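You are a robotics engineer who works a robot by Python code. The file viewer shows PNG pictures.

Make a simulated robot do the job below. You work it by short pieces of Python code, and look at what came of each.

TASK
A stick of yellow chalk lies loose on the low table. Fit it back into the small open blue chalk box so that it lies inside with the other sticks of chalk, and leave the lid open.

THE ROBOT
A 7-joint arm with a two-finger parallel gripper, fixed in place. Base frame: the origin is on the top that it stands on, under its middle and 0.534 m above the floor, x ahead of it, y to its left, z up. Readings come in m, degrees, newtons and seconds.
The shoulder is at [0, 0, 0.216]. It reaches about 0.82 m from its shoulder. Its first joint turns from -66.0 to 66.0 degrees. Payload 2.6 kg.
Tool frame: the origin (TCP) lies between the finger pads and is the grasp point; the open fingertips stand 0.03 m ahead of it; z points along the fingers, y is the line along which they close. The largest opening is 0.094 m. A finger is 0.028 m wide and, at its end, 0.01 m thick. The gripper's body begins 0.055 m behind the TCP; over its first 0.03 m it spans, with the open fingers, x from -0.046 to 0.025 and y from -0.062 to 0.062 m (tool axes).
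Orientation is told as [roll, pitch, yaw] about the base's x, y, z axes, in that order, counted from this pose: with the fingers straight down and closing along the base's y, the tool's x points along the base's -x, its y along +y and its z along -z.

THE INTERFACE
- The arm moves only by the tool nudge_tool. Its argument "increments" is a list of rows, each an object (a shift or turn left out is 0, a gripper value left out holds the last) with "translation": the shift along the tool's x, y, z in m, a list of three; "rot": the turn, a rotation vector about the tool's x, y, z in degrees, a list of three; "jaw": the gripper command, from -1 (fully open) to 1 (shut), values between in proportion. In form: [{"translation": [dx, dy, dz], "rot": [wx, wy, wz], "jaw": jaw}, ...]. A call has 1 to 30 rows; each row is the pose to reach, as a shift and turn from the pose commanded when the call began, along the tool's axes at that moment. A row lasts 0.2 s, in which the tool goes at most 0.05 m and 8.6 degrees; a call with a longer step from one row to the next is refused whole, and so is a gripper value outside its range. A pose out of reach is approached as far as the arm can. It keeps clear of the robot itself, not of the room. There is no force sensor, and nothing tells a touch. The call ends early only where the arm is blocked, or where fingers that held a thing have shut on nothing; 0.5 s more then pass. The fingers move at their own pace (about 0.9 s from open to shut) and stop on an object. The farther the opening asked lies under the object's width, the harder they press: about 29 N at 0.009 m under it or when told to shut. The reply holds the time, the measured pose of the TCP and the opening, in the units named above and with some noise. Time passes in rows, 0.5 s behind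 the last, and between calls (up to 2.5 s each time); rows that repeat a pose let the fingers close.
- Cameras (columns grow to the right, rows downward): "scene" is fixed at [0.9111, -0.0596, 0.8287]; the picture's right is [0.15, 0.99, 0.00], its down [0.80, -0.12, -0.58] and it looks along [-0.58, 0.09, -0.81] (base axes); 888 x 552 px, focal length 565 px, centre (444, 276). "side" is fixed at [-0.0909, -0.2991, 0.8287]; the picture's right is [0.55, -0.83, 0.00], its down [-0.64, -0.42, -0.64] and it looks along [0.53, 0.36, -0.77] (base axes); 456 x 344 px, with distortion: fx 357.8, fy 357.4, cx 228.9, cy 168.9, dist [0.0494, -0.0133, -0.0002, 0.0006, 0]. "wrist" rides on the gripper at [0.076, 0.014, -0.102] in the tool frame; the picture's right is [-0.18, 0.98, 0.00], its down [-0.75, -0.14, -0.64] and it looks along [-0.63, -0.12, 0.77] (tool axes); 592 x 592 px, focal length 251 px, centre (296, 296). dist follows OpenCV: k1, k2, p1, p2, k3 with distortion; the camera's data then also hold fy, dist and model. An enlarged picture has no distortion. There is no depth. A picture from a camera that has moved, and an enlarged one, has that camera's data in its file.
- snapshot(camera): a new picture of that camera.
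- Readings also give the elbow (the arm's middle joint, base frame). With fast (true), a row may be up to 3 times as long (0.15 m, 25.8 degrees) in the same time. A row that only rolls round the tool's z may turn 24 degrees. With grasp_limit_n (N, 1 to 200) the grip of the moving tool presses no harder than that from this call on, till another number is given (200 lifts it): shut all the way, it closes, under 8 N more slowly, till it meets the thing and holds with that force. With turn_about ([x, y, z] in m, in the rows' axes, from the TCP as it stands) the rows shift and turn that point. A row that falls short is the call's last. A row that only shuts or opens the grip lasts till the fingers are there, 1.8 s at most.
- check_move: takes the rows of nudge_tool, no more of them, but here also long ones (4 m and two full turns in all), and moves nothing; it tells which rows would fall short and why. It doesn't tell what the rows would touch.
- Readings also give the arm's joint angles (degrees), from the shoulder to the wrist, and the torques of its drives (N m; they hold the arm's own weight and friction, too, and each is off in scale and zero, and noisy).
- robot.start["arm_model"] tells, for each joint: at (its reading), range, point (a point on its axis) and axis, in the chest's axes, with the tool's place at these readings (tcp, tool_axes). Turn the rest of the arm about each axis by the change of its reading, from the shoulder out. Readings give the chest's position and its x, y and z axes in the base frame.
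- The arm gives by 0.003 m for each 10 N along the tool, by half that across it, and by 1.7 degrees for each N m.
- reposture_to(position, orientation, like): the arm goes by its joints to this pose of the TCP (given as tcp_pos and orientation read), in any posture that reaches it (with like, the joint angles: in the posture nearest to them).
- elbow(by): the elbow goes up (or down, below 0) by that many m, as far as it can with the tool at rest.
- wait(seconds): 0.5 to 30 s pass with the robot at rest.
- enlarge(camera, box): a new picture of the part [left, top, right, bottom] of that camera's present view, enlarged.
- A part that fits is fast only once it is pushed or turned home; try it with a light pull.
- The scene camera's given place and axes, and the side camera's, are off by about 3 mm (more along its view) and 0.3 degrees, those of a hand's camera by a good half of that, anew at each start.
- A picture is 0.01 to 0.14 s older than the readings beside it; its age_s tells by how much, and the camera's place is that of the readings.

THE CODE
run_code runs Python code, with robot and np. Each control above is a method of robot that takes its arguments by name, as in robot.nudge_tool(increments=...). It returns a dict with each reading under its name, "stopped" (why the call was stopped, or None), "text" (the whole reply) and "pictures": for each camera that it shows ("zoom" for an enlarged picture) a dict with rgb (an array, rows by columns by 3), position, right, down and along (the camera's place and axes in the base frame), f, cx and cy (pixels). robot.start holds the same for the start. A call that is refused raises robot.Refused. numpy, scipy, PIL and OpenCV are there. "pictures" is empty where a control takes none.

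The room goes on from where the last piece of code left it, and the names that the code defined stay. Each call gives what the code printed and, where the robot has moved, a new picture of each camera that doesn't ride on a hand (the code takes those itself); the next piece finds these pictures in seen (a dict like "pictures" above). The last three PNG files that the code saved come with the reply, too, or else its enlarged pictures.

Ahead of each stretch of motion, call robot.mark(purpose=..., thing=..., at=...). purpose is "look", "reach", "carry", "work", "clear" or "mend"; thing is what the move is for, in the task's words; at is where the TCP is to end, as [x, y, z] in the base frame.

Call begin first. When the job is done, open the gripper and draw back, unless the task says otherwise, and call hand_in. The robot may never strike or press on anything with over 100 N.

Request:
begin()

```text
The code runs in /workdir/runs/start0.
t: 0.0
tcp_pos: [0.3079, 0.1976, 0.3346]
orientation: [0.1, 0.1, 0.0]
gripper_width: 0.0942
joint angles: [-31.5, 5.0, 1.0, 87.8, -33.4, 105.5, -0.8]
joint torques: [-0.5, -6.81, -0.16, -5.19, 0.12, -0.01, 0.11]
elbow: [0.0482, 0.0298, 0.5232]
chest position: [0.0003, -0.0009, 0.2161]
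chest axes: [[1.0, -0.0002, 0.0], [0.0002, 1.0, 0.0], [0.0, 0.0, 1.0]]
at 0 s; pictures: scene, side
```

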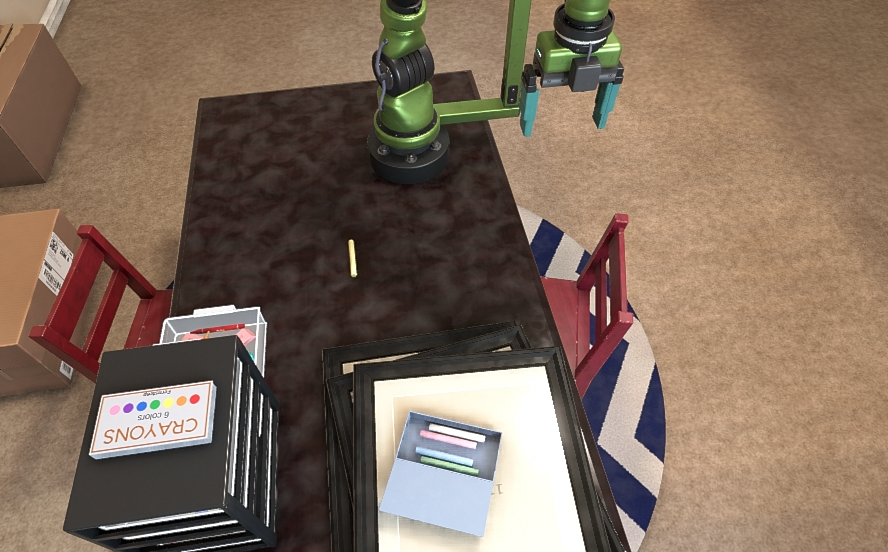

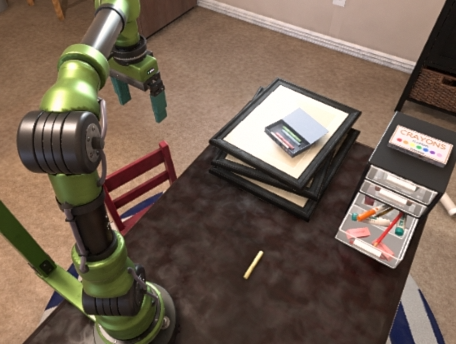

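```python
from PIL import Image
import cv2
print(robot.start.keys())
print(robot.start['arm_model'])
for k,v in robot.start['pictures'].items():
    print(k,{a:b for a,b in v.items() if a!='rgb'})
z1=robot.enlarge(camera='scene',box=[370,395,520,545])
z2=robot.enlarge(camera='side',box=[255,95,335,170])
z3=robot.enlarge(camera='scene',box=[315,220,390,295])
for z in (z1,z2,z3):
    print(z['text']); print({a:b for a,b in z['pictures']['zoom'].items() if a!='rgb'}, z['pictures']['zoom']['rgb'].shape)
```

```text
dict_keys(['stopped', 'text', 't', 'tcp_pos', 'orientation', 'gripper_width', 'joint angles', 'joint torques', 'elbow', 'chest position', 'chest axes', 'pictures', 'arm_model'])
{'at': [-31.48, 5.04, 0.99, 87.8, -33.37, 105.48, -0.82], 'range': [[-64.0, 64.0], [-84.0, 118.0], [-147.0, 147.0], [2.0, 147.0], [-164.0, 164.0], [-164.0, 164.0], [-172.0, 172.0]], 'point': [[0.0, 0.0, -0.116], [0.0, 0.0, 0.0], [0.007, 0.0043, 0.0927], [0.0466, 0.0291, 0.3064], [0.1313, 0.083, 0.3292], [0.3089, 0.196, 0.3188], [0.3089, 0.1961, 0.2538]], 'axis': [[0.0, 0.0, -1.0], [-0.5223, 0.8528, 0.0], [0.0749, 0.0459, 0.9961], [-0.5369, 0.8437, 0.0015], [0.8426, 0.5363, -0.0496], [0.0129, 0.8663, -0.4994], [0.0, 0.0009, -1.0]], 'slides': [False, False, False, False, False, False, False], 'tcp': [0.3089, 0.1962, 0.1188], 'tool_axes': [[-1.0, 0.0006, 0.0], [0.0006, 1.0, 0.0009], [0.0, 0.0009, -1.0]]}
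scene {'position': array([ 0.9111, -0.0596,  0.8287]), 'right': array([0.1457, 0.9893, 0.    ]), 'down': array([ 0.8038, -0.1184, -0.583 ]), 'along': array([-0.5767,  0.085 , -0.8125]), 'f': 564.7, 'cx': 444.0, 'cy': 276.0, 'age_s': 0.101}
wrist {'position': array([0.2338, 0.2098, 0.4371]), 'right': array([1.856e-01, 9.827e-01, 7.000e-04]), 'down': array([ 0.7531, -0.1427,  0.6421]), 'along': array([ 0.6311, -0.1186, -0.7665]), 'f': 250.8, 'cx': 296.0, 'cy': 296.0, 'age_s': 0.022}
side {'position': array([-0.0909, -0.2991,  0.8287]), 'right': array([ 0.5541, -0.8325,  0.    ]), 'down': array([-0.6384, -0.4249, -0.6418]), 'along': array([ 0.5343,  0.3556, -0.7669]), 'f': 357.8, 'cx': 228.9, 'cy': 168.9, 'fy': 357.4, 'dist': array([ 0.0494, -0.0133, -0.0002,  0.0006,  0.    ]), 'model': 'radial', 'age_s': 0.082}
3.68 times; it has an f, cx and cy of its own
{'position': array([ 0.9111, -0.0596,  0.8287]), 'right': array([0.1457, 0.9893, 0.    ]), 'down': array([ 0.8038, -0.1184, -0.583 ]), 'along': array([-0.5767,  0.085 , -0.8125]), 'f': 2078.1, 'cx': 440.3, 'cy': -437.9, 'age_s': 0.101} (552, 888, 3)
4.63 times; it has an f, cx and cy of its own
{'position': array([-0.0909, -0.2991,  0.8287]), 'right': array([ 0.5541, -0.8325,  0.    ]), 'down': array([-0.6384, -0.4249, -0.6418]), 'along': array([ 0.5343,  0.3556, -0.7669]), 'f': 1655.6, 'cx': -76.4, 'cy': 341.4, 'age_s': 0.082} (347, 456, 3)
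7.36 times; it has an f, cx and cy of its own
{'position': array([ 0.9111, -0.0596,  0.8287]), 'right': array([0.1457, 0.9893, 0.    ]), 'down': array([ 0.8038, -0.1184, -0.583 ]), 'along': array([-0.5767,  0.085 , -0.8125]), 'f': 4156.1, 'cx': 1117.4, 'cy': 412.2, 'age_s': 0.101} (552, 888, 3)
at 0 s; pictures: 002_zoom.png, 003_zoom.png, 004_zoom.png
```

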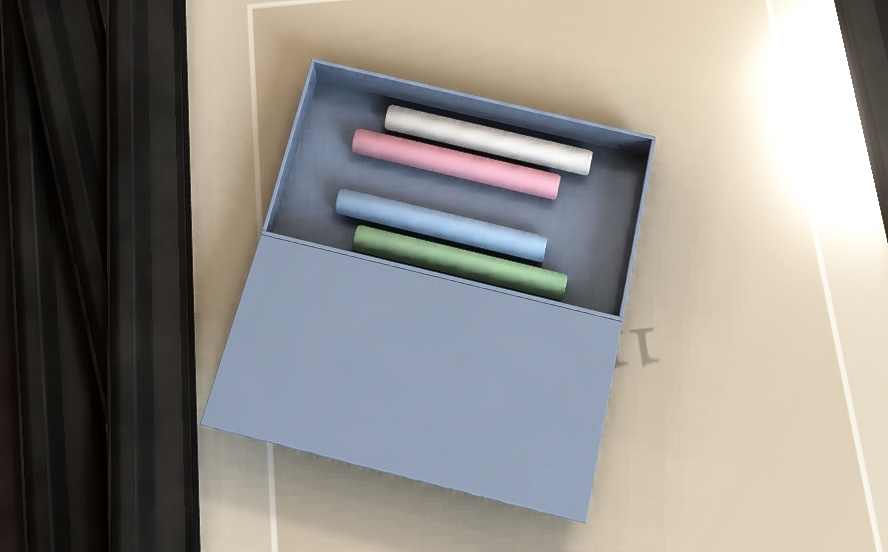

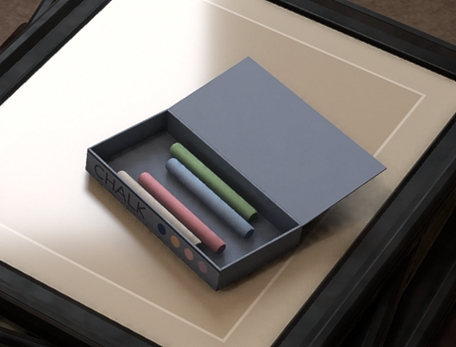

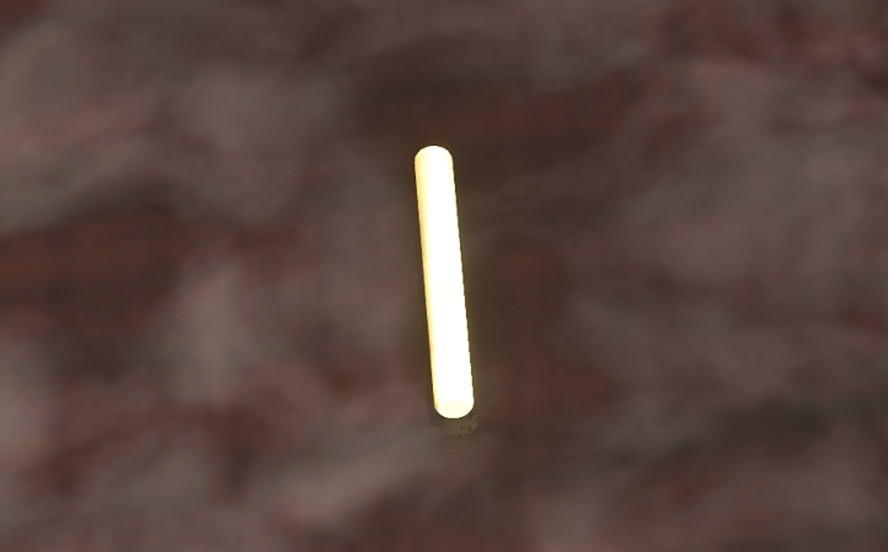

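```python
def ray(c,u,v):
    d=c['along']+c['right']*(u-c['cx'])/c['f']+c['down']*(v-c['cy'])/c.get('fy',c['f'])
    return np.array(c['position']),d/np.linalg.norm(d)
def tri(*obs):
    A=np.zeros((3,3));b=np.zeros(3);rs=[]
    for c,u,v in obs:
        p,d=ray(c,u,v);M=np.eye(3)-np.outer(d,d);A+=M;b+=M@p;rs.append((p,M))
    x=np.linalg.solve(A,b)
    return x,[round(float(np.linalg.norm(M@(x-p))),4) for p,M in rs]
def onz(c,u,v,z):
    p,d=ray(c,u,v);return p+d*(z-p[2])/d[2]
def proj(c,X):
    r=np.array(X)-c['position'];zz=r@c['along']
    return np.array([c['cx']+c['f']*(r@c['right'])/zz,c['cy']+c.get('fy',c['f'])*(r@c['down'])/zz])
np.set_printoptions(precision=4,suppress=True)
A=z1['pictures']['zoom'];B=z2['pictures']['zoom'];C=z3['pictures']['zoom']
for n,a,b in [('front -y',(313,60),(219,271)),('front +y',(656,137),(87,149)),('hinge -y',(262,234),(301,225)),('hinge +y',(622,320),(167,109)),('lid -y',(201,424),(387,168)),('lid +y',(586,522),(249,56))]:
    print(n,tri((A,*a),(B,*b)))
z4=robot.enlarge(camera='side',box=[225,240,285,290])
z5=robot.enlarge(camera='side',box=[260,115,320,162])
z6=robot.enlarge(camera='scene',box=[385,403,515,490])
w=robot.start['pictures']['wrist']
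```

```text
front -y (array([ 0.5945, -0.0641,  0.0608]), [0.0013, 0.0013])
front +y (array([0.6443, 0.0607, 0.0612]), [0.0018, 0.0018])
hinge -y (array([ 0.6589, -0.0899,  0.0613]), [0.0011, 0.0011])
hinge +y (array([0.7088, 0.0348, 0.0613]), [0.0017, 0.0017])
lid -y (array([ 0.7251, -0.1171,  0.0733]), [0.0017, 0.0017])
lid +y (array([0.7754, 0.008 , 0.0738]), [0.002, 0.002])
at 0 s; pictures: 005_zoom.png, 006_zoom.png, 007_zoom.png
```

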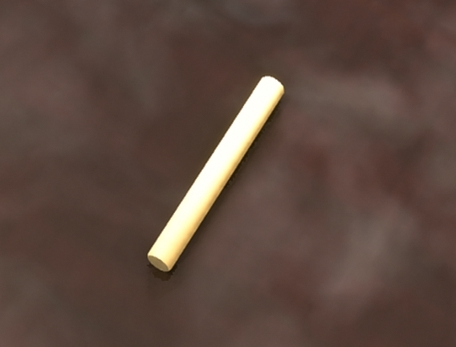

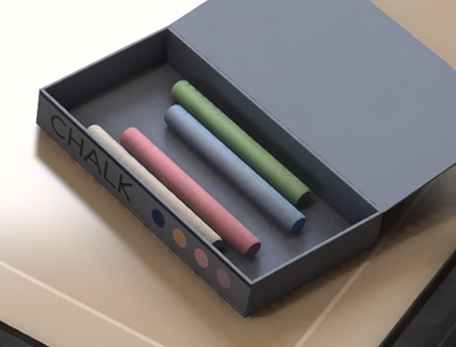

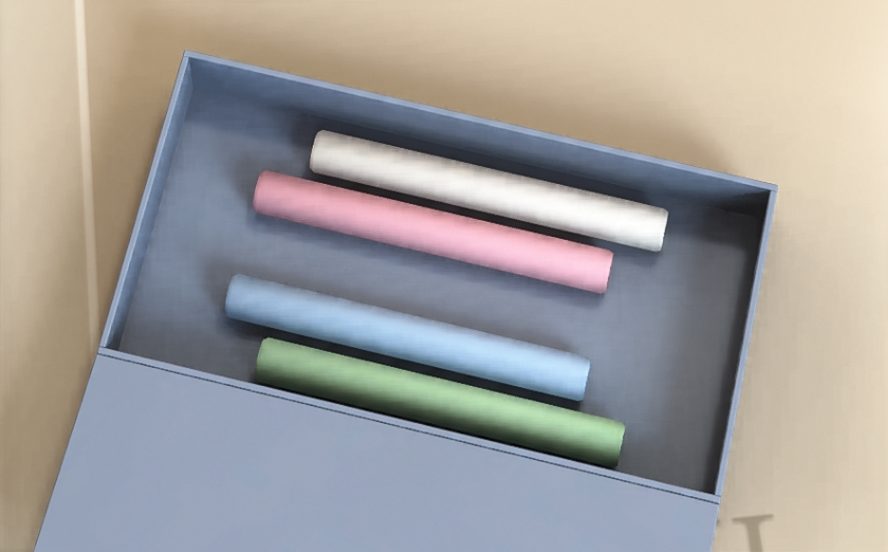

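```python
D=z4['pictures']['zoom'];E=z5['pictures']['zoom'];F=z6['pictures']['zoom']
print('chalk near',tri((C,433.5,155),(D,158.5,263)),'far',tri((C,455,408),(D,272.5,84)))
print(onz(C,433.5,155,.005),onz(C,455,408,.005),onz(D,158.5,263,.005),onz(D,272.5,84,.005))
cs={}
for n,a,b in [('f-',(185,51),(248,286)),('f+',(777,185),(39,89)),('h-',(99,352),(382,212)),('h+',(720,501),(169,25)),
  ('pink-',(259,191),(254,250)),('pink+',(608,273),(128,135)),('blue-',(231,295),(298,227)),('blue+',(586,379),(171,112)),('green-',(262,359),(305,201)),('green+',(621,445),(178,88)),('white+',(665,230),(94,132))]:
    x,e=tri((F,*a),(E,*b));cs[n]=x;print(n,x,e)
ub=cs['f+']-cs['f-']+cs['h+']-cs['h-'];ub[2]=0;ub/=np.linalg.norm(ub);vb=np.array([ub[1],-ub[0],0])
print(ub,vb,np.degrees(np.arctan2(ub[1],ub[0])))
for n,x in cs.items(): print(n,((x-cs['f-'])@ub).round(4),((x-cs['f-'])@vb).round(4),x[2].round(4))
for h in (0.018,0.02,0.022,0.024): print(h,proj(E,cs['f-']-[0,0,h])-proj(E,cs['f-'])+[248,286])
g1=robot.enlarge(camera='scene',box=[500,20,650,150])
g2=robot.enlarge(camera='side',box=[95,45,185,130])
ws=robot.snapshot(camera='wrist')
Image.fromarray(g1['pictures']['zoom']['rgb']).save('g1.png');Image.fromarray(g2['pictures']['zoom']['rgb']).save('g2.png');Image.fromarray(ws['pictures']['wrist']['rgb']).save('w.png')
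```

```text
chalk near (array([ 0.2217, -0.1357,  0.0052]), [0.0014, 0.0014]) far (array([ 0.3016, -0.1344,  0.0045]), [0.0012, 0.0012])
[ 0.2211 -0.1344  0.005 ] [ 0.3016 -0.1332  0.005 ] [ 0.222 -0.137  0.005] [ 0.3016 -0.1357  0.005 ]
f- [ 0.5939 -0.064   0.0607] [0.001, 0.001]
f+ [0.6444 0.0606 0.0619] [0.0017, 0.0017]
h- [ 0.659  -0.0902  0.0615] [0.0015, 0.0015]
h+ [0.7093 0.0344 0.0623] [0.0022, 0.0022]
pink- [ 0.624  -0.0522  0.0481] [0.0019, 0.0019]
pink+ [0.6538 0.0218 0.0484] [0.0017, 0.0017]
blue- [ 0.6461 -0.0611  0.0473] [0.0019, 0.0019]
blue+ [0.6759 0.0131 0.0485] [0.0015, 0.0015]
green- [ 0.6611 -0.0565  0.0472] [0.0022, 0.0022]
green+ [0.6909 0.0179 0.0482] [0.0017, 0.0017]
white+ [0.6466 0.0351 0.0493] [0.0026, 0.0026]
[0.3751 0.927  0.    ] [ 0.927  -0.3751  0.    ] 67.97051127010612
f- 0.0 0.0 0.0607
f+ 0.1344 0.0001 0.0619
h- 0.0002 0.0701 0.0615
h+ 0.1345 0.07 0.0623
pink- 0.0222 0.0235 0.0481
pink+ 0.102 0.0233 0.0484
blue- 0.0223 0.0473 0.0473
blue+ 0.1022 0.0471 0.0485
green- 0.0322 0.0595 0.0472
green+ 0.1123 0.0591 0.0482
white+ 0.1116 0.0117 0.0493
0.018 [241.8626 316.4998]
0.02 [241.1906 319.8394]
0.022 [240.5205 323.1692]
0.024 [239.8524 326.4894]
at 0 s; pictures: g1.png, g2.png, w.png
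```

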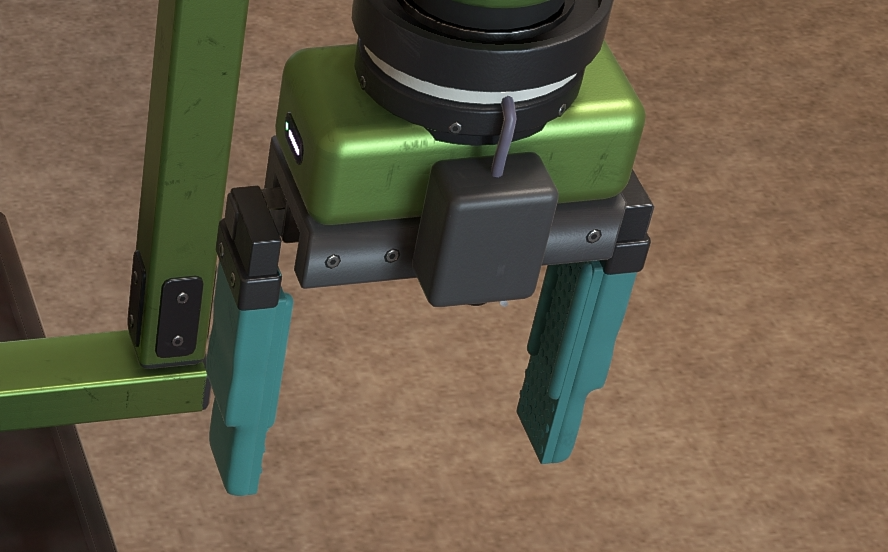

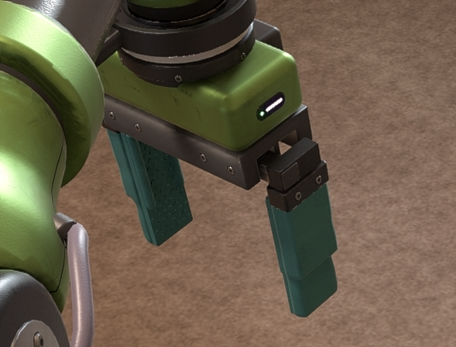

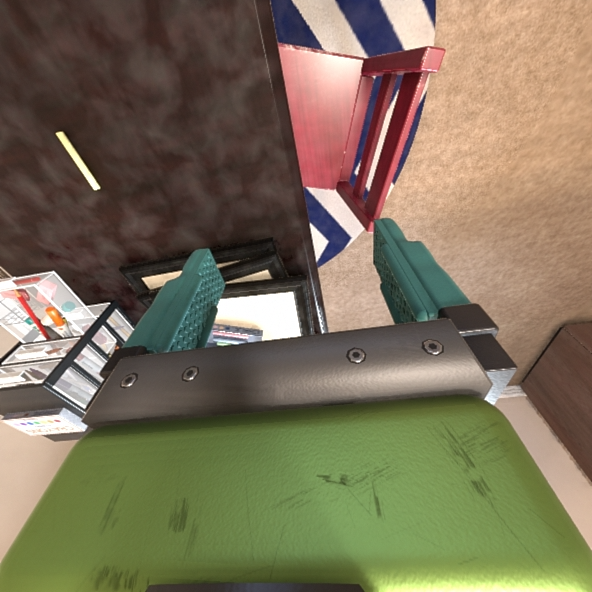

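```python
g3=robot.enlarge(camera='scene',box=[575,85,635,135])
g4=robot.enlarge(camera='wrist',box=[140,235,260,355])
g5=robot.enlarge(camera='wrist',box=[350,205,470,325])
g6=robot.enlarge(camera='side',box=[135,85,185,127])
Image.fromarray(g3['pictures']['zoom']['rgb']).save('g1.png')
Image.fromarray(np.hstack([g4['pictures']['zoom']['rgb'],g5['pictures']['zoom']['rgb']])).save('g2.png')
Image.fromarray(g6['pictures']['zoom']['rgb']).resize((912,766),Image.LANCZOS).save('g3.png')
print(g6['pictures']['zoom']['rgb'].shape)
```

```text
(347, 456, 3)
at 0 s; pictures: g1.png, g2.png, g3.png
```

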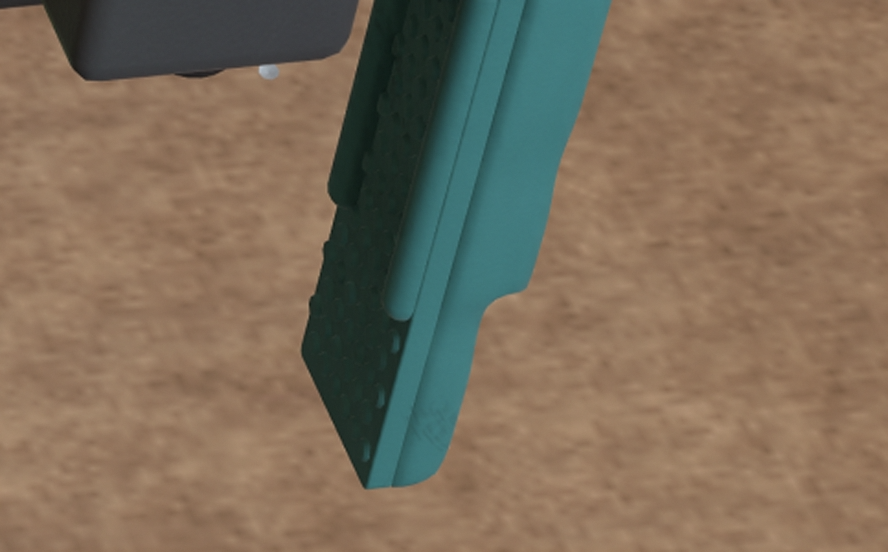

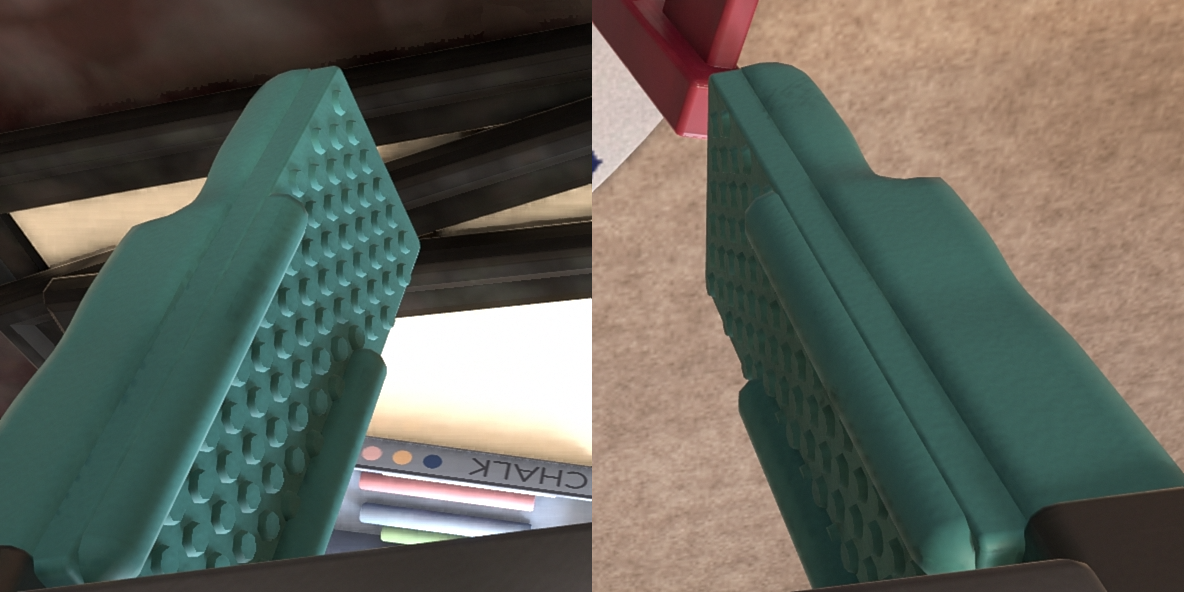

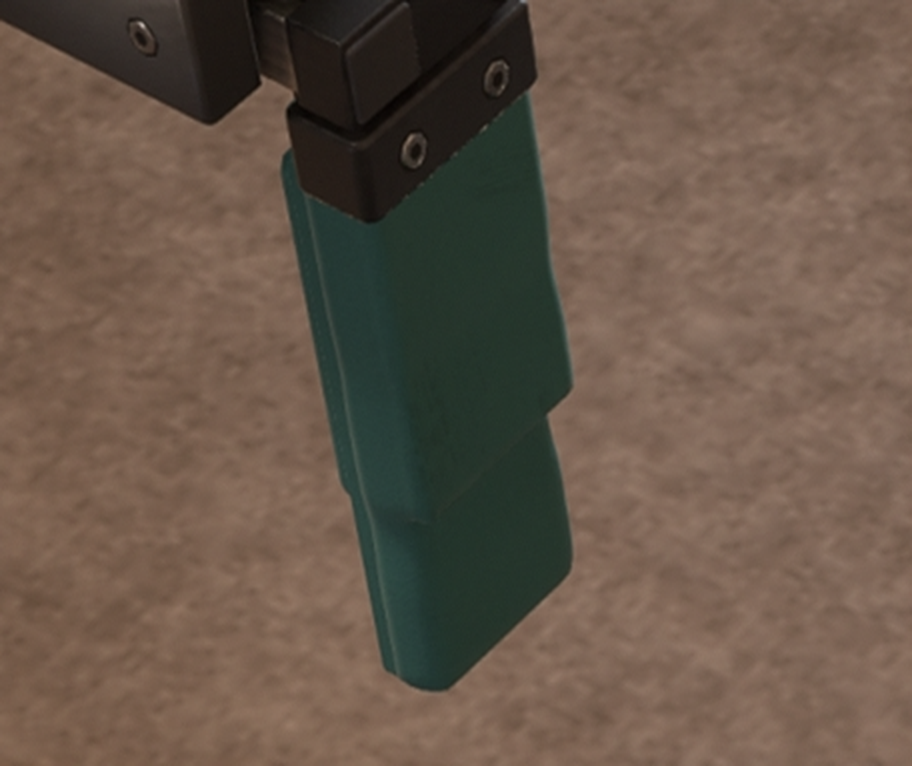

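```python
from scipy.spatial.transform import Rotation as Rot
R0=np.diag([-1.,1,-1])
def Rof(o): return Rot.from_euler('xyz',o,degrees=True).as_matrix()@R0
print(ws['text'])
p0=np.array(robot.start['tcp_pos']);Rs=Rof(robot.start['orientation'])
G1,G2,G3,G4,G5,G6=[g['pictures']['zoom'] for g in (g1,g2,g3,g4,g5,g6)]
for n,o in [('+y,+x',[(G5,117,73),(G3,302,351)]),('+y,-x',[(G5,115,288),(G3,367,489)]),('-y,+x',[(G4,337,67),(G6,385/2,668*347/766)]),('-y,-x',[(G4,420,248),(G1,257,494)])]:
    x,e=tri(*o);print(n,Rs.T@(x-p0),e)
for sy,G in ((-1,G4),(1,G5),(1,G3)):
    for sx in (1,-1): print(sy,sx,proj(G,p0+Rs@[sx*.014,sy*.047,.03]))
# wrist only, on the planes y=+-0.047
for G,sy,uv in ((G4,-1,(337,67)),(G4,-1,(420,248)),(G5,1,(117,73)),(G5,1,(115,288))):
    p,d=ray(G,*uv);p=Rs.T@(p-p0);d=Rs.T@d;print(p+d*(sy*.047-p[1])/d[1], p+d*(.03-p[2])/d[2])
print(p)
gap=cs['f-']+ub*.0622+vb*.0353;gap[2]=.048;print(gap)
def row(pc,Rc,p,R,jaw=None):
    r={'translation':(Rc.T@(p-pc)).tolist(),'rot':Rot.from_matrix(Rc.T@R).as_rotvec(degrees=True).tolist()}
    if jaw is not None:r['jaw']=float(jaw)
    return r
for a in (0,8,12,15,20):
    R=Rot.from_rotvec(-ub*a,degrees=True).as_matrix()@Rof([0,0,68])
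    p=gap+[0,0,.012]-R[:,2]*.027
    print(a,R[:,2],robot.check_move(increments=[row(p0,Rs,p,R)])['text'])
```

```text
taken
+y,+x [0.0116 0.0447 0.0271] [0.0017, 0.0017]
+y,-x [-0.0162  0.0446  0.0266] [0.0016, 0.0016]
-y,+x [ 0.0118 -0.0518  0.028 ] [0.0001, 0.0001]
-y,-x [-0.0154 -0.0503  0.0269] [0.0012, 0.0012]
-1 1 [372.084   35.2855]
-1 -1 [454.1014 222.5621]
1 1 [148.0533  39.3897]
1 -1 [142.1083 257.1304]
1 1 [295.9336 358.6896]
1 -1 [361.2276 500.5772]
[ 0.0164 -0.047   0.0182] [ 0.0108 -0.0528  0.03  ]
[-0.0088 -0.047   0.0178] [-0.0172 -0.053   0.03  ]
[0.0041 0.047  0.0438] [0.0107 0.0437 0.03  ]
[-0.0275  0.047   0.0436] [-0.018   0.0438  0.03  ]
[ 0.0743  0.0124 -0.1023]
[ 0.65   -0.0196  0.048 ]
0 [ 0.  0. -1.] would fall short: row 1 (row 1: the arm is stretched; short by 0.048 m and 7.0 degrees; no clear posture reaches the last pose from here; it does with the tool turned by [-11.0, -28.0, 0.0] degrees about the base axes)
8 [ 0.129  -0.0522 -0.9903] would fall short: row 1 (row 1: the arm is stretched; short by 0.004 m and 0.0 degrees; no clear posture reaches the last pose from here; it does with the tool turned by [-6.0, -14.0, 0.0] degrees about the base axes)
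12 [ 0.1927 -0.078  -0.9781] every row is in reach
15 [ 0.2399 -0.0971 -0.9659] every row is in reach
20 [ 0.317  -0.1283 -0.9397] every row is in reach
at 0 s; pictures: scene, side
```

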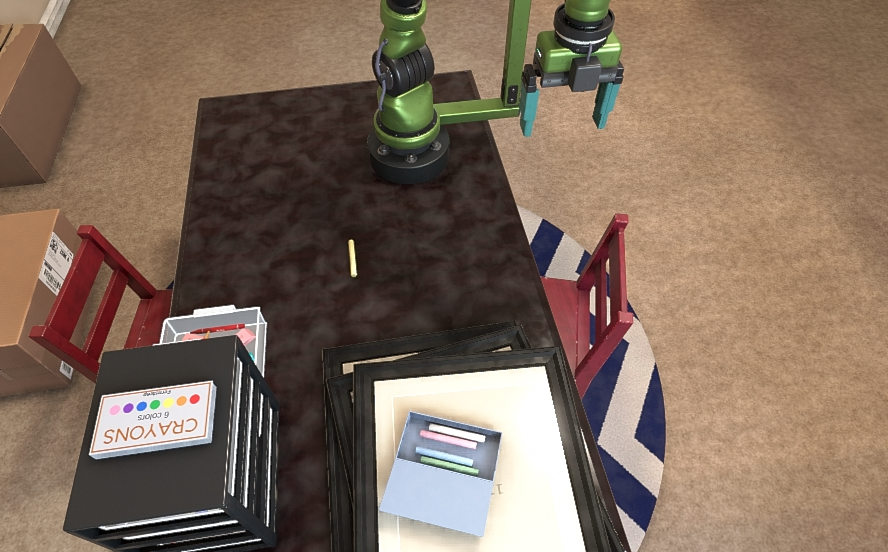

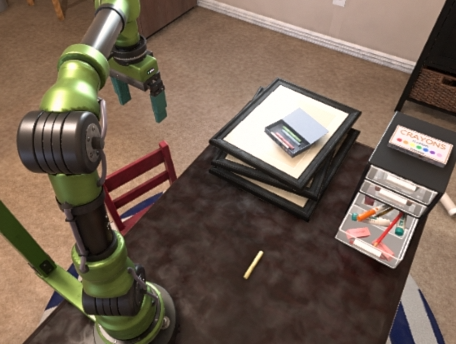

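```python
print(ws.keys())
for G in (w,ws['pictures']['wrist'],G4,G5): print(G['position'],G['right'],G['down'],G['along'])
pc=np.array([0.3095,0.196,0.335]);Rc=Rof([0,0,0])
chalk=np.array([0.2617,-0.1350,0.0049]);cyaw=0.9
Rg=Rof([0,0,cyaw-90])
hold=np.array([0.009,0,0.0265])
pg=chalk-Rg@hold
Rp=Rot.from_rotvec(-ub*33,degrees=True).as_matrix()@Rof([0,0,67.97-90])
pp=gap+[0,0,.003]-Rp@hold
print(pg,pp,Rp)
r=robot.check_move(increments=[row(pc,Rc,pg+[0,0,.05],Rg),row(pc,Rc,pg,Rg),row(pc,Rc,pg+[0,0,.08],Rg),row(pc,Rc,pp+[0,0,.05],Rp),row(pc,Rc,pp,Rp)])
print(r)
# open drawer, frames
S=robot.start['pictures']['scene']
print(onz(S,265,307,.06),onz(S,323,349,.015),onz(S,354,366,.055),onz(S,558,347,.055))
```

```text
dict_keys(['stopped', 'text', 'taken', 'pictures'])
[0.2338 0.2098 0.4371] [0.1856 0.9827 0.0007] [ 0.7531 -0.1427  0.6421] [ 0.6311 -0.1186 -0.7665]
[0.2338 0.2098 0.4371] [0.1856 0.9827 0.0007] [ 0.7531 -0.1427  0.6421] [ 0.6311 -0.1186 -0.7665]
[0.2338 0.2098 0.4371] [0.1856 0.9827 0.0007] [ 0.7531 -0.1427  0.6421] [ 0.6311 -0.1186 -0.7665]
[0.2338 0.2098 0.4371] [0.1856 0.9827 0.0007] [ 0.7531 -0.1427  0.6421] [ 0.6311 -0.1186 -0.7665]
[ 0.2618 -0.144   0.0314] [ 0.6436 -0.017   0.0781] [[-0.7774  0.3751  0.5049]
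 [ 0.3146  0.927  -0.2043]
 [-0.5446  0.     -0.8387]]
{'stopped': None, 'text': 'every row is in reach', 'every row is in reach': '', 'pictures': {}}
[ 0.3843 -0.2736  0.06  ] [ 0.4492 -0.19    0.015 ] [ 0.5079 -0.1378  0.055 ] [0.5213 0.1761 0.055 ]
at 0 s; pictures: scene, side
```

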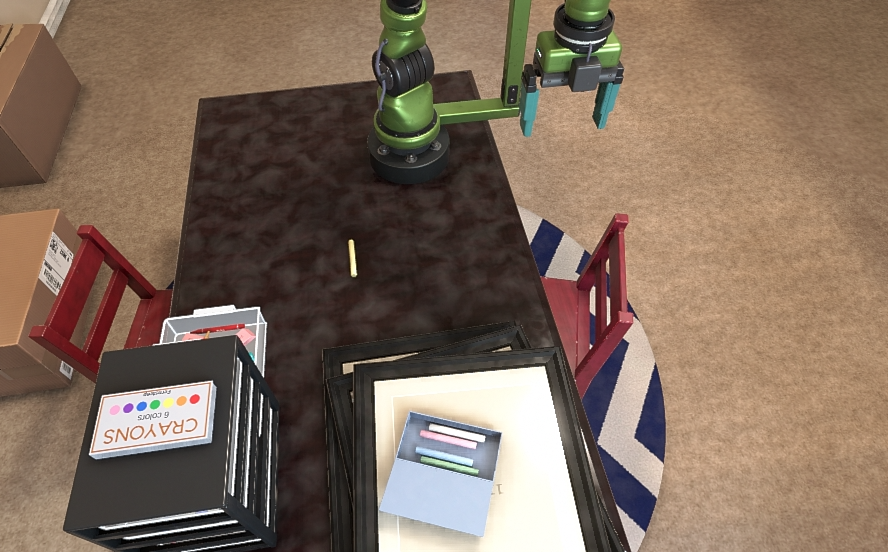

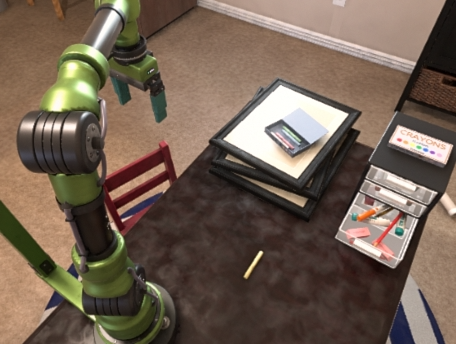

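```python
W0c=robot.enlarge(camera='wrist',box=[30,112,128,210])['pictures']['zoom']
Image.fromarray(W0c['rgb']).save('w0c.png')
def prof(n,ramp=.3):
    t=np.linspace(0,1,2001);v=np.clip(np.minimum(t,1-t)/ramp,0,1);v=v*v*(3-2*v);s=np.cumsum(v);s/=s[-1]
    return np.interp(np.arange(1,n+1)/n,t,s)
def bez(P,s):
    P=[np.array(p,float) for p in P]
    while len(P)>1:P=[a*(1-s)+b*s for a,b in zip(P,P[1:])]
    return P[0]
def plan(ctrl,R,n,jaw=None,rwin=(0,1)):
    P=[pc]+list(ctrl);ts=np.linspace(0,1,400);pts=np.array([bez(P,t) for t in ts])
    L=np.r_[0,np.cumsum(np.linalg.norm(np.diff(pts,axis=0),axis=1))];L=L/max(L[-1],1e-9)
    rv=Rot.from_matrix(Rc.T@R).as_rotvec();out=[]
    for s in prof(n):
        q=np.clip((s-rwin[0])/(rwin[1]-rwin[0]),0,1)
        out.append((bez(P,np.interp(s,L,ts)),Rc@Rot.from_rotvec(rv*q).as_matrix(),jaw))
    return out
def steps(pl):
    a=[(pc,Rc,None)]+pl
    return max(np.linalg.norm(x[0]-y[0]) for x,y in zip(a,a[1:])),max(np.degrees(Rot.from_matrix(x[1].T@y[1]).magnitude()) for x,y in zip(a,a[1:]))
def go(pl,**kw):
    global pc,Rc
    r=robot.nudge_tool(increments=[row(pc,Rc,*x) for x in pl],**kw)
    pc,Rc=pl[-1][0].copy(),pl[-1][1].copy()
    print(r['text']);print('cmd',pc)
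    return r
pre=pg+[0,0,.022]
pl=plan([pre+[0,0.02,.2],pre+[0,0,.08],pre],Rg,18,rwin=(0,.93))
print(steps(pl));ck=robot.check_move(increments=[row(pc,Rc,*x) for x in pl])['text'];print(ck)
assert ck.startswith('every')
robot.mark(purpose='reach',thing='stick of yellow chalk',at=pg.tolist())
r1=go(pl)
W1=robot.snapshot(camera='wrist')['pictures']['wrist'];Image.fromarray(W1['rgb']).save('w.png')
print(W1['position'],Rc.T@(W1['position']-pc))
```

```text
(np.float64(0.03828834244987558), np.float64(7.603686635944712))
every row is in reach
t: 4.1
tcp_pos: [0.2615, -0.1452, 0.0513]
orientation: [0.1, 0.0, -89.1]
gripper_width: 0.0942
joint angles: [5.5, 18.3, -25.6, 132.6, 5.7, 36.7, 36.8]
joint torques: [-0.44, -5.89, -0.81, -3.28, 0.11, 0.03, 0.04]
elbow: [0.1201, -0.0225, 0.502]
joints allow a turn about the tool's z of: [250.0, -240.0]
chest position: [0.0003, -0.0009, 0.2161]
chest axes: [[1.0, 0.0, 0.0], [0.0, 1.0, 0.0], [0.0, 0.0, 1.0]]
cmd [ 0.2618 -0.144   0.0534]
[ 0.2741 -0.0676  0.1546] [ 0.0762  0.0135 -0.1012]
at 4 s; pictures: scene, side, w0c.png, w.png
```

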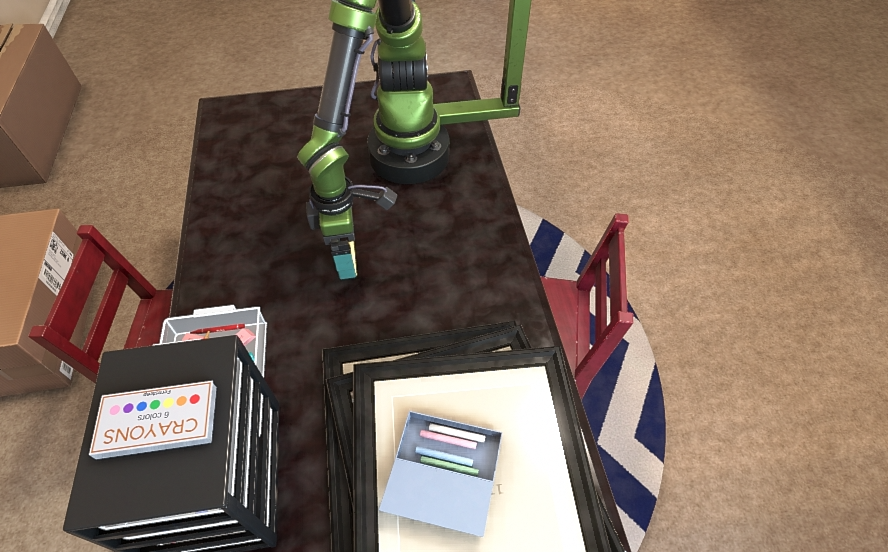

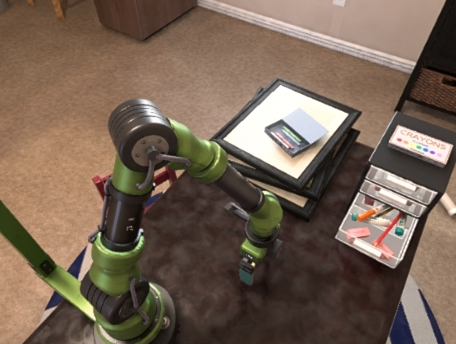

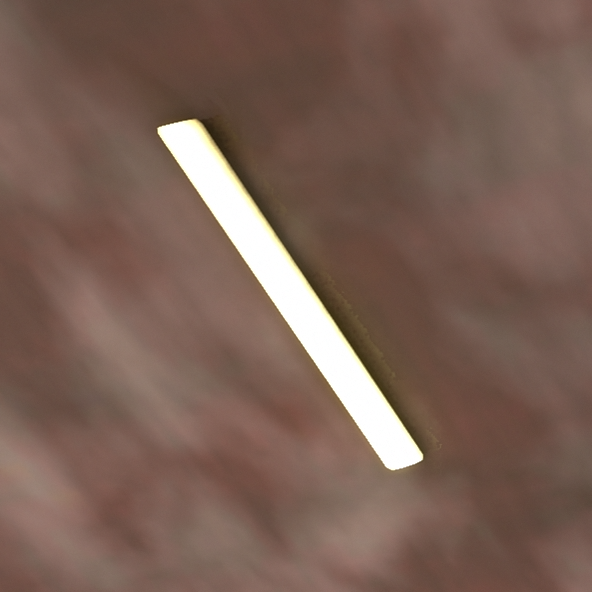

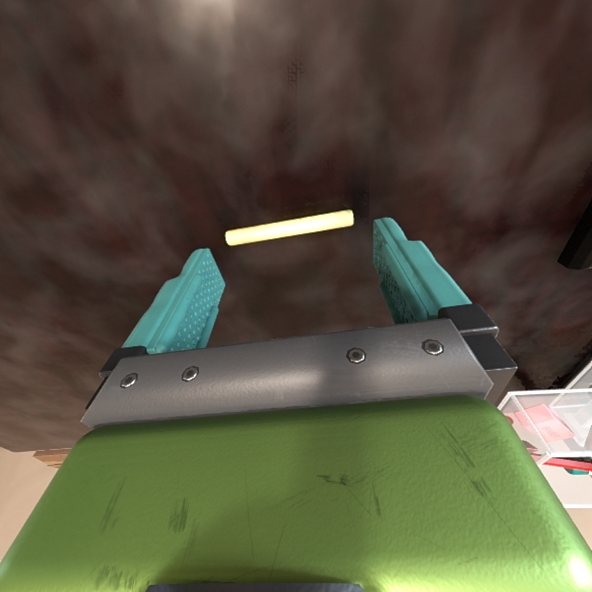

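```python
def zoom(cam,box,name=None,scale=1):
    c=robot.enlarge(camera=cam,box=box)['pictures']['zoom']
    if name:
        im=Image.fromarray(c['rgb'])
        if scale!=1: im=im.resize((im.width*scale,im.height*scale),Image.LANCZOS)
        im.save(name)
    return c
H1=zoom('wrist',[175,205,275,305]);H2=zoom('wrist',[315,185,415,285])
Image.fromarray(np.hstack([H1['rgb'],H2['rgb']])).save('a.png')
H3=zoom('scene',[305,230,390,285],'b.png')
H4=zoom('side',[222,245,278,290],'c.png',2)
print(H4['rgb'].shape)
```

```text
(347, 456, 3)
at 4 s; pictures: a.png, b.png, c.png
```

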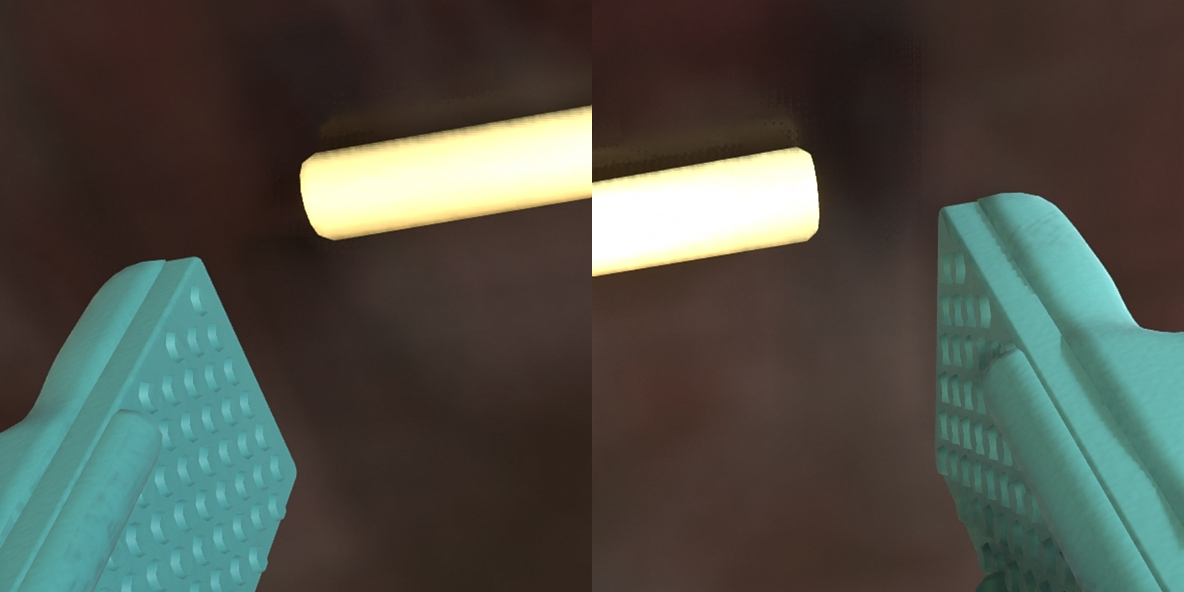

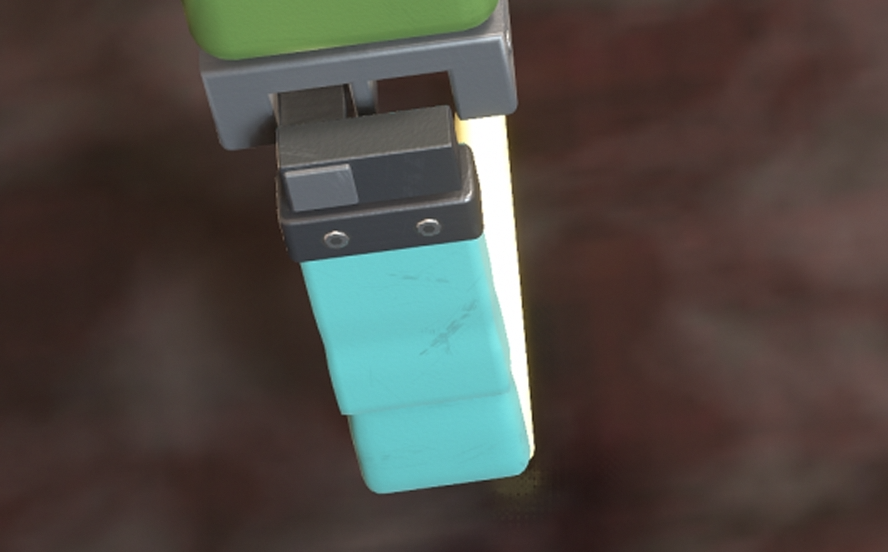

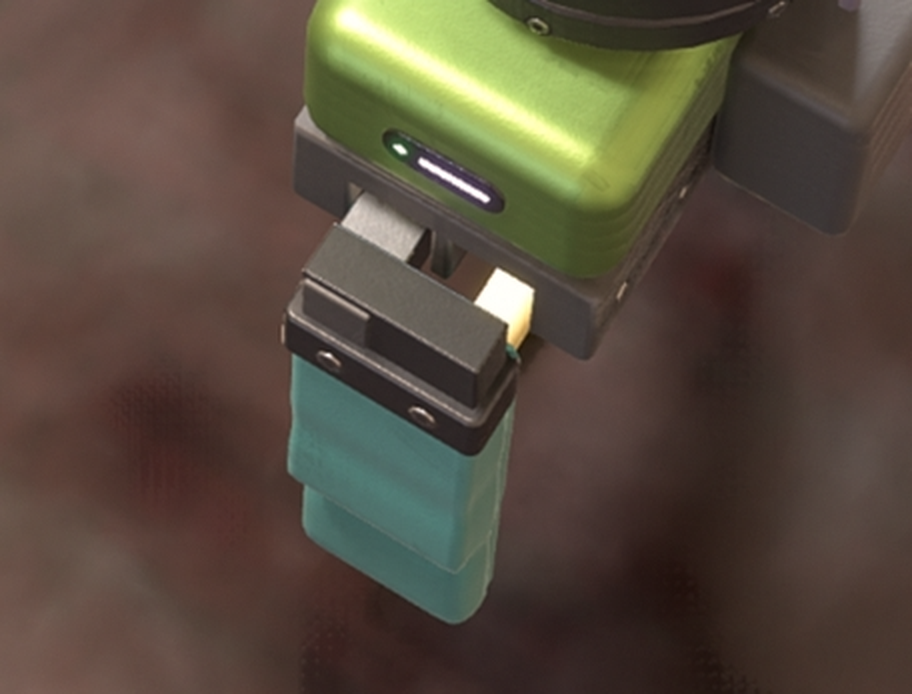

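```python
from scipy.optimize import least_squares
poses={0:(np.array([0.3095,0.196,0.335]),Rof([0,0,0])),1:(pc.copy(),Rc.copy())}
def camR(c): return np.array([c['right'],c['down'],c['along']]).T
for k,c in ((0,w),(1,W1)):
    print(poses[k][1].T@(c['position']-poses[k][0]),Rot.from_matrix(poses[k][1].T@camR(c)).as_rotvec(degrees=True))
Tw=np.array([0.076,0.0138,-0.102]);Rw=Rot.from_matrix([poses[k][1].T@camR(c) for k,c in ((0,w),(1,W1))]).mean().as_matrix()
def toolpose(c):
    R=Rot.from_matrix(camR(c)@Rw.T).as_matrix();return c['position']-R@Tw,R
poses={0:toolpose(w),1:toolpose(W1)};print(poses[0][0],poses[1][0])
# obs: cam name, pic, pose idx, point key, u, v, sigma(px)
obs=[('wrist',H1,1,('c',1,-1),200,257,2),('wrist',H1,1,('c',-1,-1),298,473,2),('wrist',H2,1,('c',1,1),348,208,2),('wrist',H2,1,('c',-1,1),345,469,2),
('scene',G3,0,('c',1,1),302,351,3),('scene',G3,0,('c',-1,1),367,489,3),('scene',G1,0,('c',-1,-1),257,494,2),('side',G6,0,('c',1,-1),385/2,668*347/766,3),
('side',G6,0,('s',1,-1),413/2,150*347/766,1.5),('side',G6,0,('s',-1,-1),496/2,78*347/766,1.5),('scene',G1,0,('s',-1,-1),233,280,1.5),
('scene',H3,1,('s',-1,1),336,239,1.5),('scene',H3,1,('s',1,1),428,227,1.5),('side',H4,1,('s',1,-1),329/2,362/2,1.5),('side',H4,1,('s',-1,-1),211,208,1.5),
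('wrist',H1,1,'yn',311.5,199.5,2),('wrist',H2,1,'yf',222,192,2),('wrist',W0c,0,'yn',177,124,2),('wrist',W0c,0,'yf',407,465,2),
('scene',C,0,'yn',433.5,156,2),('scene',C,0,'yf',455,407,2),('side',D,0,'yn',158.5,263,2),('side',D,0,'yf',272.5,84,2)]
for n,a,b in [('f-',(185,51),(248,286)),('f+',(777,185),(39,89)),('pink-',(259,191),(254,250)),('pink+',(608,273),(128,135)),('blue-',(231,295),(298,227)),('blue+',(586,379),(171,112))]:
    obs+=[('scene',F,0,n,*a,2),('side',E,0,n,*b,2)]
for n,a,b in [('l-',(201,424),(387,168)),('l+',(586,522),(249,56))]:
    obs+=[('scene',A,0,n,*a,1.5),('side',B,0,n,*b,1.5)]
half={0:.047,1:.047}
def BA(obs):
    names=sorted({o[3] for o in obs if isinstance(o[3],str)})
    X0=np.array([tri(*[(o[1],o[4],o[5]) for o in obs if o[3]==n])[0] for n in names])
    ci={'scene':0,'side':1,'wrist':2};K=len(poses)
    def un(x): return x[:18].reshape(3,6),x[18:18+6*K].reshape(K,6),x[18+6*K:24+6*K],x[24+6*K:].reshape(-1,3)
    def tp(k,dp): return poses[k][0]+dp[k,:3],Rot.from_rotvec(dp[k,3:]).as_matrix()@poses[k][1]
    def cam(nm,c,k,dc,dp):
        c=dict(c);d=dc[ci[nm]]
        if nm=='wrist':
            p,R=tp(k,dp);pos=p+R@Tw;M=R@Rw
        else: pos=c['position'];M=camR(c)
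        c['position']=pos+M@d[:3];M=M@Rot.from_rotvec(d[3:]).as_matrix();c['right'],c['down'],c['along']=M.T
        return c
    def res(x):
        dc,dp,g,X=un(x);r=[]
        for nm,c,k,key,u,v,s in obs:
            if isinstance(key,str):P=X[names.index(key)]
            else:
                p,R=tp(k,dp);q=(g[:3] if key[0]=='c' else g[3:])+[0,half[k]-.047,0];P=p+R@(q*[key[1],key[2],1])
            r+=list((proj(cam(nm,c,k,dc,dp),P)-[u,v])/s)
        sg=np.array([.003,.003,.005,.005,.005,.005])
        r+=list((dc/np.array([sg,sg,sg*.6])).ravel())+list((dp/[.0005,.0005,.0005,.002,.002,.002]).ravel())
        r+=list((g[:3]-[.014,.0475,.03])/[.0005,.001,.0005])
        r+=[(X[names.index(n)][2]-.0049)/.0003 for n in('yn','yf')]
        return np.array(r)
    x0=np.r_[np.zeros(18+6*K),.014,.047,.03,.007,.062,-.05,X0.ravel()]
    s=least_squares(res,x0,x_scale=.001);dc,dp,g,X=un(s.x)
    print('cost',s.cost,'max',np.abs(s.fun).max());print(dc,dp,g,sep='\n')
    return dict(zip(names,X)),(lambda nm,c,k:cam(nm,c,k,dc,dp)),(lambda k:tp(k,dp)),g,dc
X,fixcam,tpose,gg,dc=BA(obs)
p1,R1=tpose(1)
for n in X:print(n,X[n])
print(p1,[R1.T@(X[n]-p1) for n in('yn','yf')])
```

```text
[ 0.0757  0.0138 -0.1021] [-28.9966 -34.9149  96.1369]
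[ 0.0762  0.0135 -0.1012] [-29.0168 -34.7501  96.0669]
[0.3099 0.1958 0.3352] [ 0.2616 -0.1438  0.0525]
cost 13.026966920852798 max 2.444040971417337
[[ 0.0008  0.0008  0.0034  0.0006 -0.0017  0.0031]
 [ 0.0001  0.0002  0.0003  0.0002 -0.0024  0.0008]
 [ 0.0022 -0.001   0.0002  0.0022  0.0014 -0.0047]]
[[-0.0002  0.0001 -0.      0.0015  0.0008 -0.0009]
 [ 0.0002 -0.0001  0.0002 -0.0005 -0.0008 -0.0001]]
[ 0.014   0.0476  0.0298  0.0075  0.0631 -0.0486]
blue+ [0.6744 0.0133 0.0484]
blue- [ 0.6446 -0.0605  0.0473]
f+ [0.643  0.0608 0.0617]
f- [ 0.5926 -0.0638  0.0606]
l+ [0.7736 0.0084 0.0738]
l- [ 0.7233 -0.1165  0.0735]
pink+ [0.6523 0.0221 0.0483]
pink- [ 0.6226 -0.0516  0.048 ]
yf [ 0.3007 -0.1337  0.0049]
yn [ 0.2205 -0.1347  0.0049]
[ 0.2618 -0.1439  0.0527] [array([ 0.0098, -0.0412,  0.0478]), array([0.0096, 0.039 , 0.0479])]
at 4 s; pictures: none, as the robot has not moved
```

```python
pg=pc+Rc@np.array([.0007,-.0011,.0214])
robot.mark(purpose='reach',thing='stick of yellow chalk',at=pg.tolist())
r2=go(plan([pg],Rg,4))
I1=zoom('wrist',[175,205,275,305]);I2=zoom('wrist',[315,185,415,285])
Image.fromarray(np.hstack([I1['rgb'],I2['rgb']])).save('a.png')
I3=zoom('scene',[305,235,390,290],'b.png')
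print(toolpose(I1)[0])
def wproj(c,q):  # tool-frame point -> pixel of a wrist picture
    return proj(fixcam('wrist',c,1),p1+R1@np.array(q))
print(wproj(I1,[.009,-.04,.0263]),wproj(I2,[.009,.04,.0263])+[592,0])
```

```text
t: 5.2
tcp_pos: [0.2593, -0.1436, 0.0317]
orientation: [0.0, 0.0, -89.1]
gripper_width: 0.0942
joint angles: [7.8, 22.1, -23.1, 133.3, 10.6, 31.8, 34.9]
joint torques: [-0.26, -6.99, -0.86, -2.86, 0.15, -0.08, 0.04]
elbow: [0.1366, -0.0283, 0.4959]
joints allow a turn about the tool's z of: [250.0, -250.0]
chest position: [0.0003, -0.0009, 0.2161]
chest axes: [[1.0, 0.0, 0.0], [0.0, 1.0, 0.0], [0.0, 0.0, 1.0]]
cmd [ 0.2607 -0.1433  0.032 ]
[ 0.2604 -0.1432  0.0314]
[281.5545 305.8624] [865.07   289.3532]
at 5 s; pictures: scene, side, a.png, b.png
```

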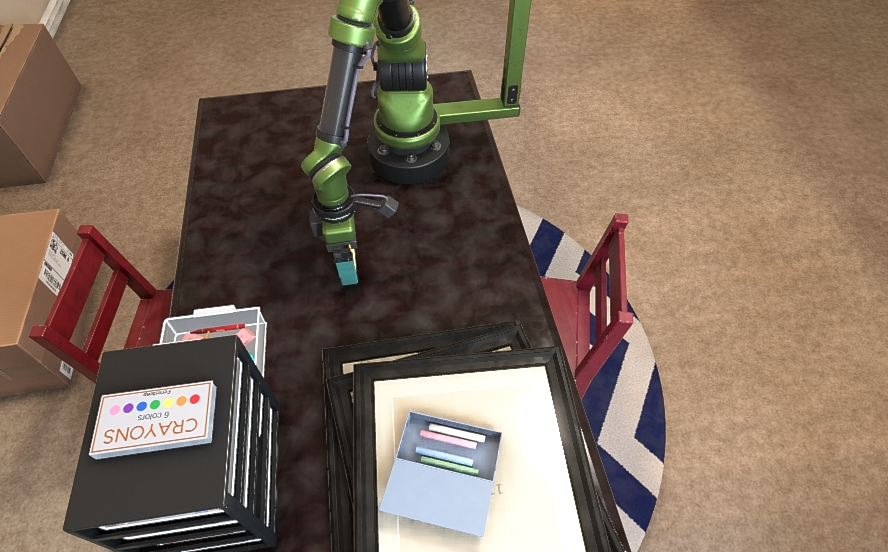

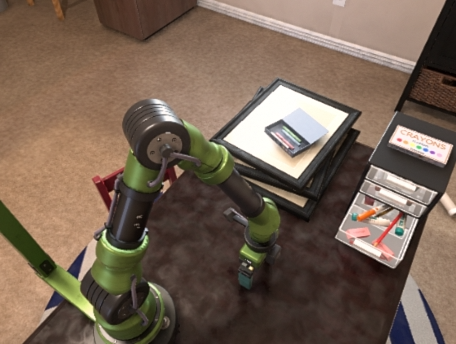

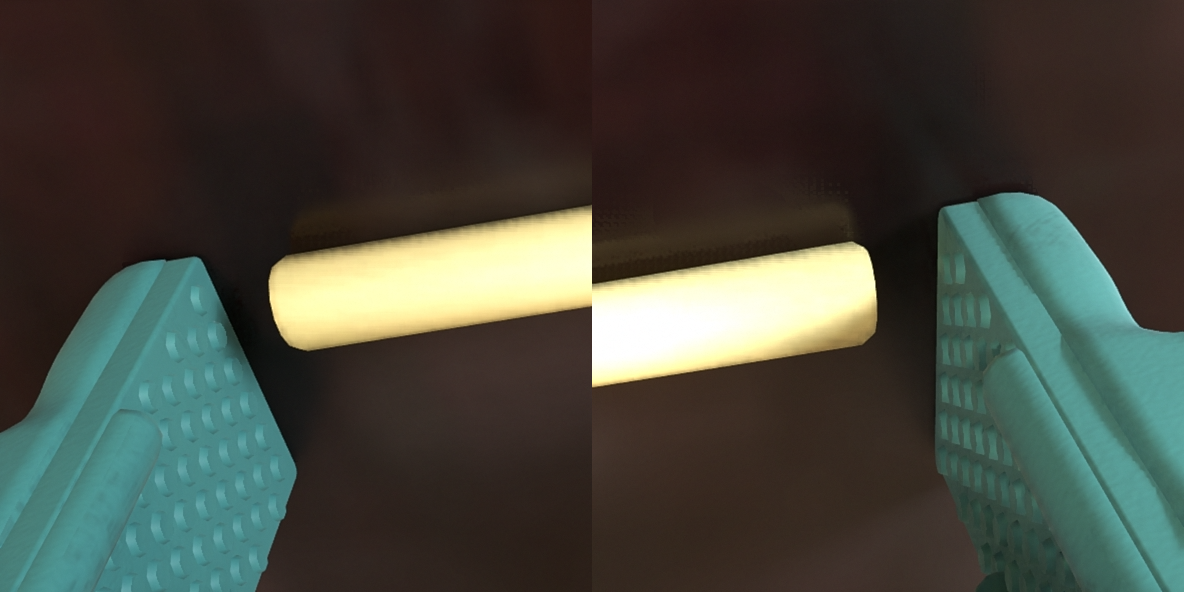

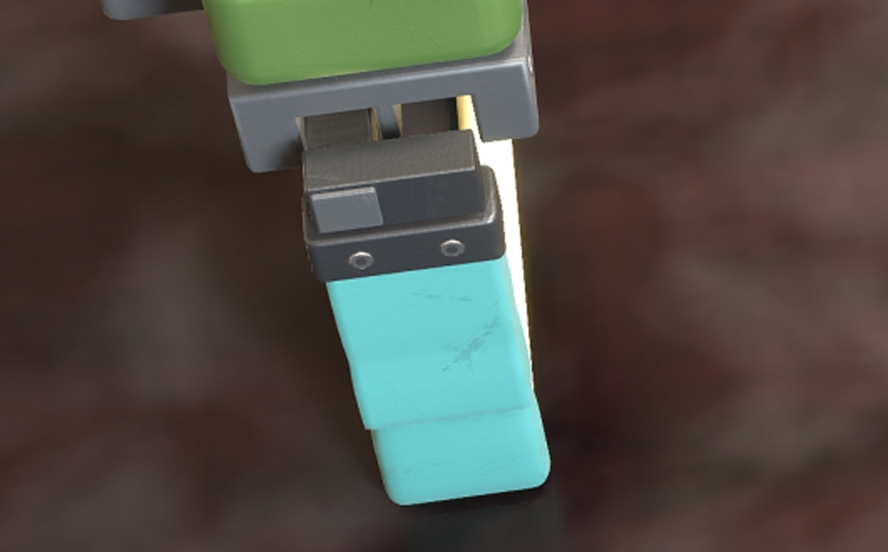

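```python
robot.mark(purpose='reach',thing='stick of yellow chalk',at=pg.tolist())
r3=go([(pc,Rc,1)],grasp_limit_n=10)
I1=zoom('wrist',[175,205,275,305]);I2=zoom('wrist',[315,185,415,285])
Image.fromarray(np.hstack([I1['rgb'],I2['rgb']])).save('a.png')
```

```text
t: 7.0
tcp_pos: [0.26, -0.1429, 0.0304]
orientation: [0.1, 0.0, -89.1]
gripper_width: 0.0794
joint angles: [7.6, 22.0, -23.1, 133.4, 10.6, 31.7, 35.0]
joint torques: [-0.41, -6.66, -0.97, -2.77, 0.17, -0.05, 0.07]
elbow: [0.1395, -0.0276, 0.4925]
joints allow a turn about the tool's z of: [250.0, -250.0]
chest position: [0.0003, -0.0009, 0.2161]
chest axes: [[1.0, 0.0, 0.0], [0.0, 1.0, 0.0], [0.0, 0.0, 1.0]]
cmd [ 0.2607 -0.1433  0.032 ]
at 7 s; pictures: scene, side, a.png
```

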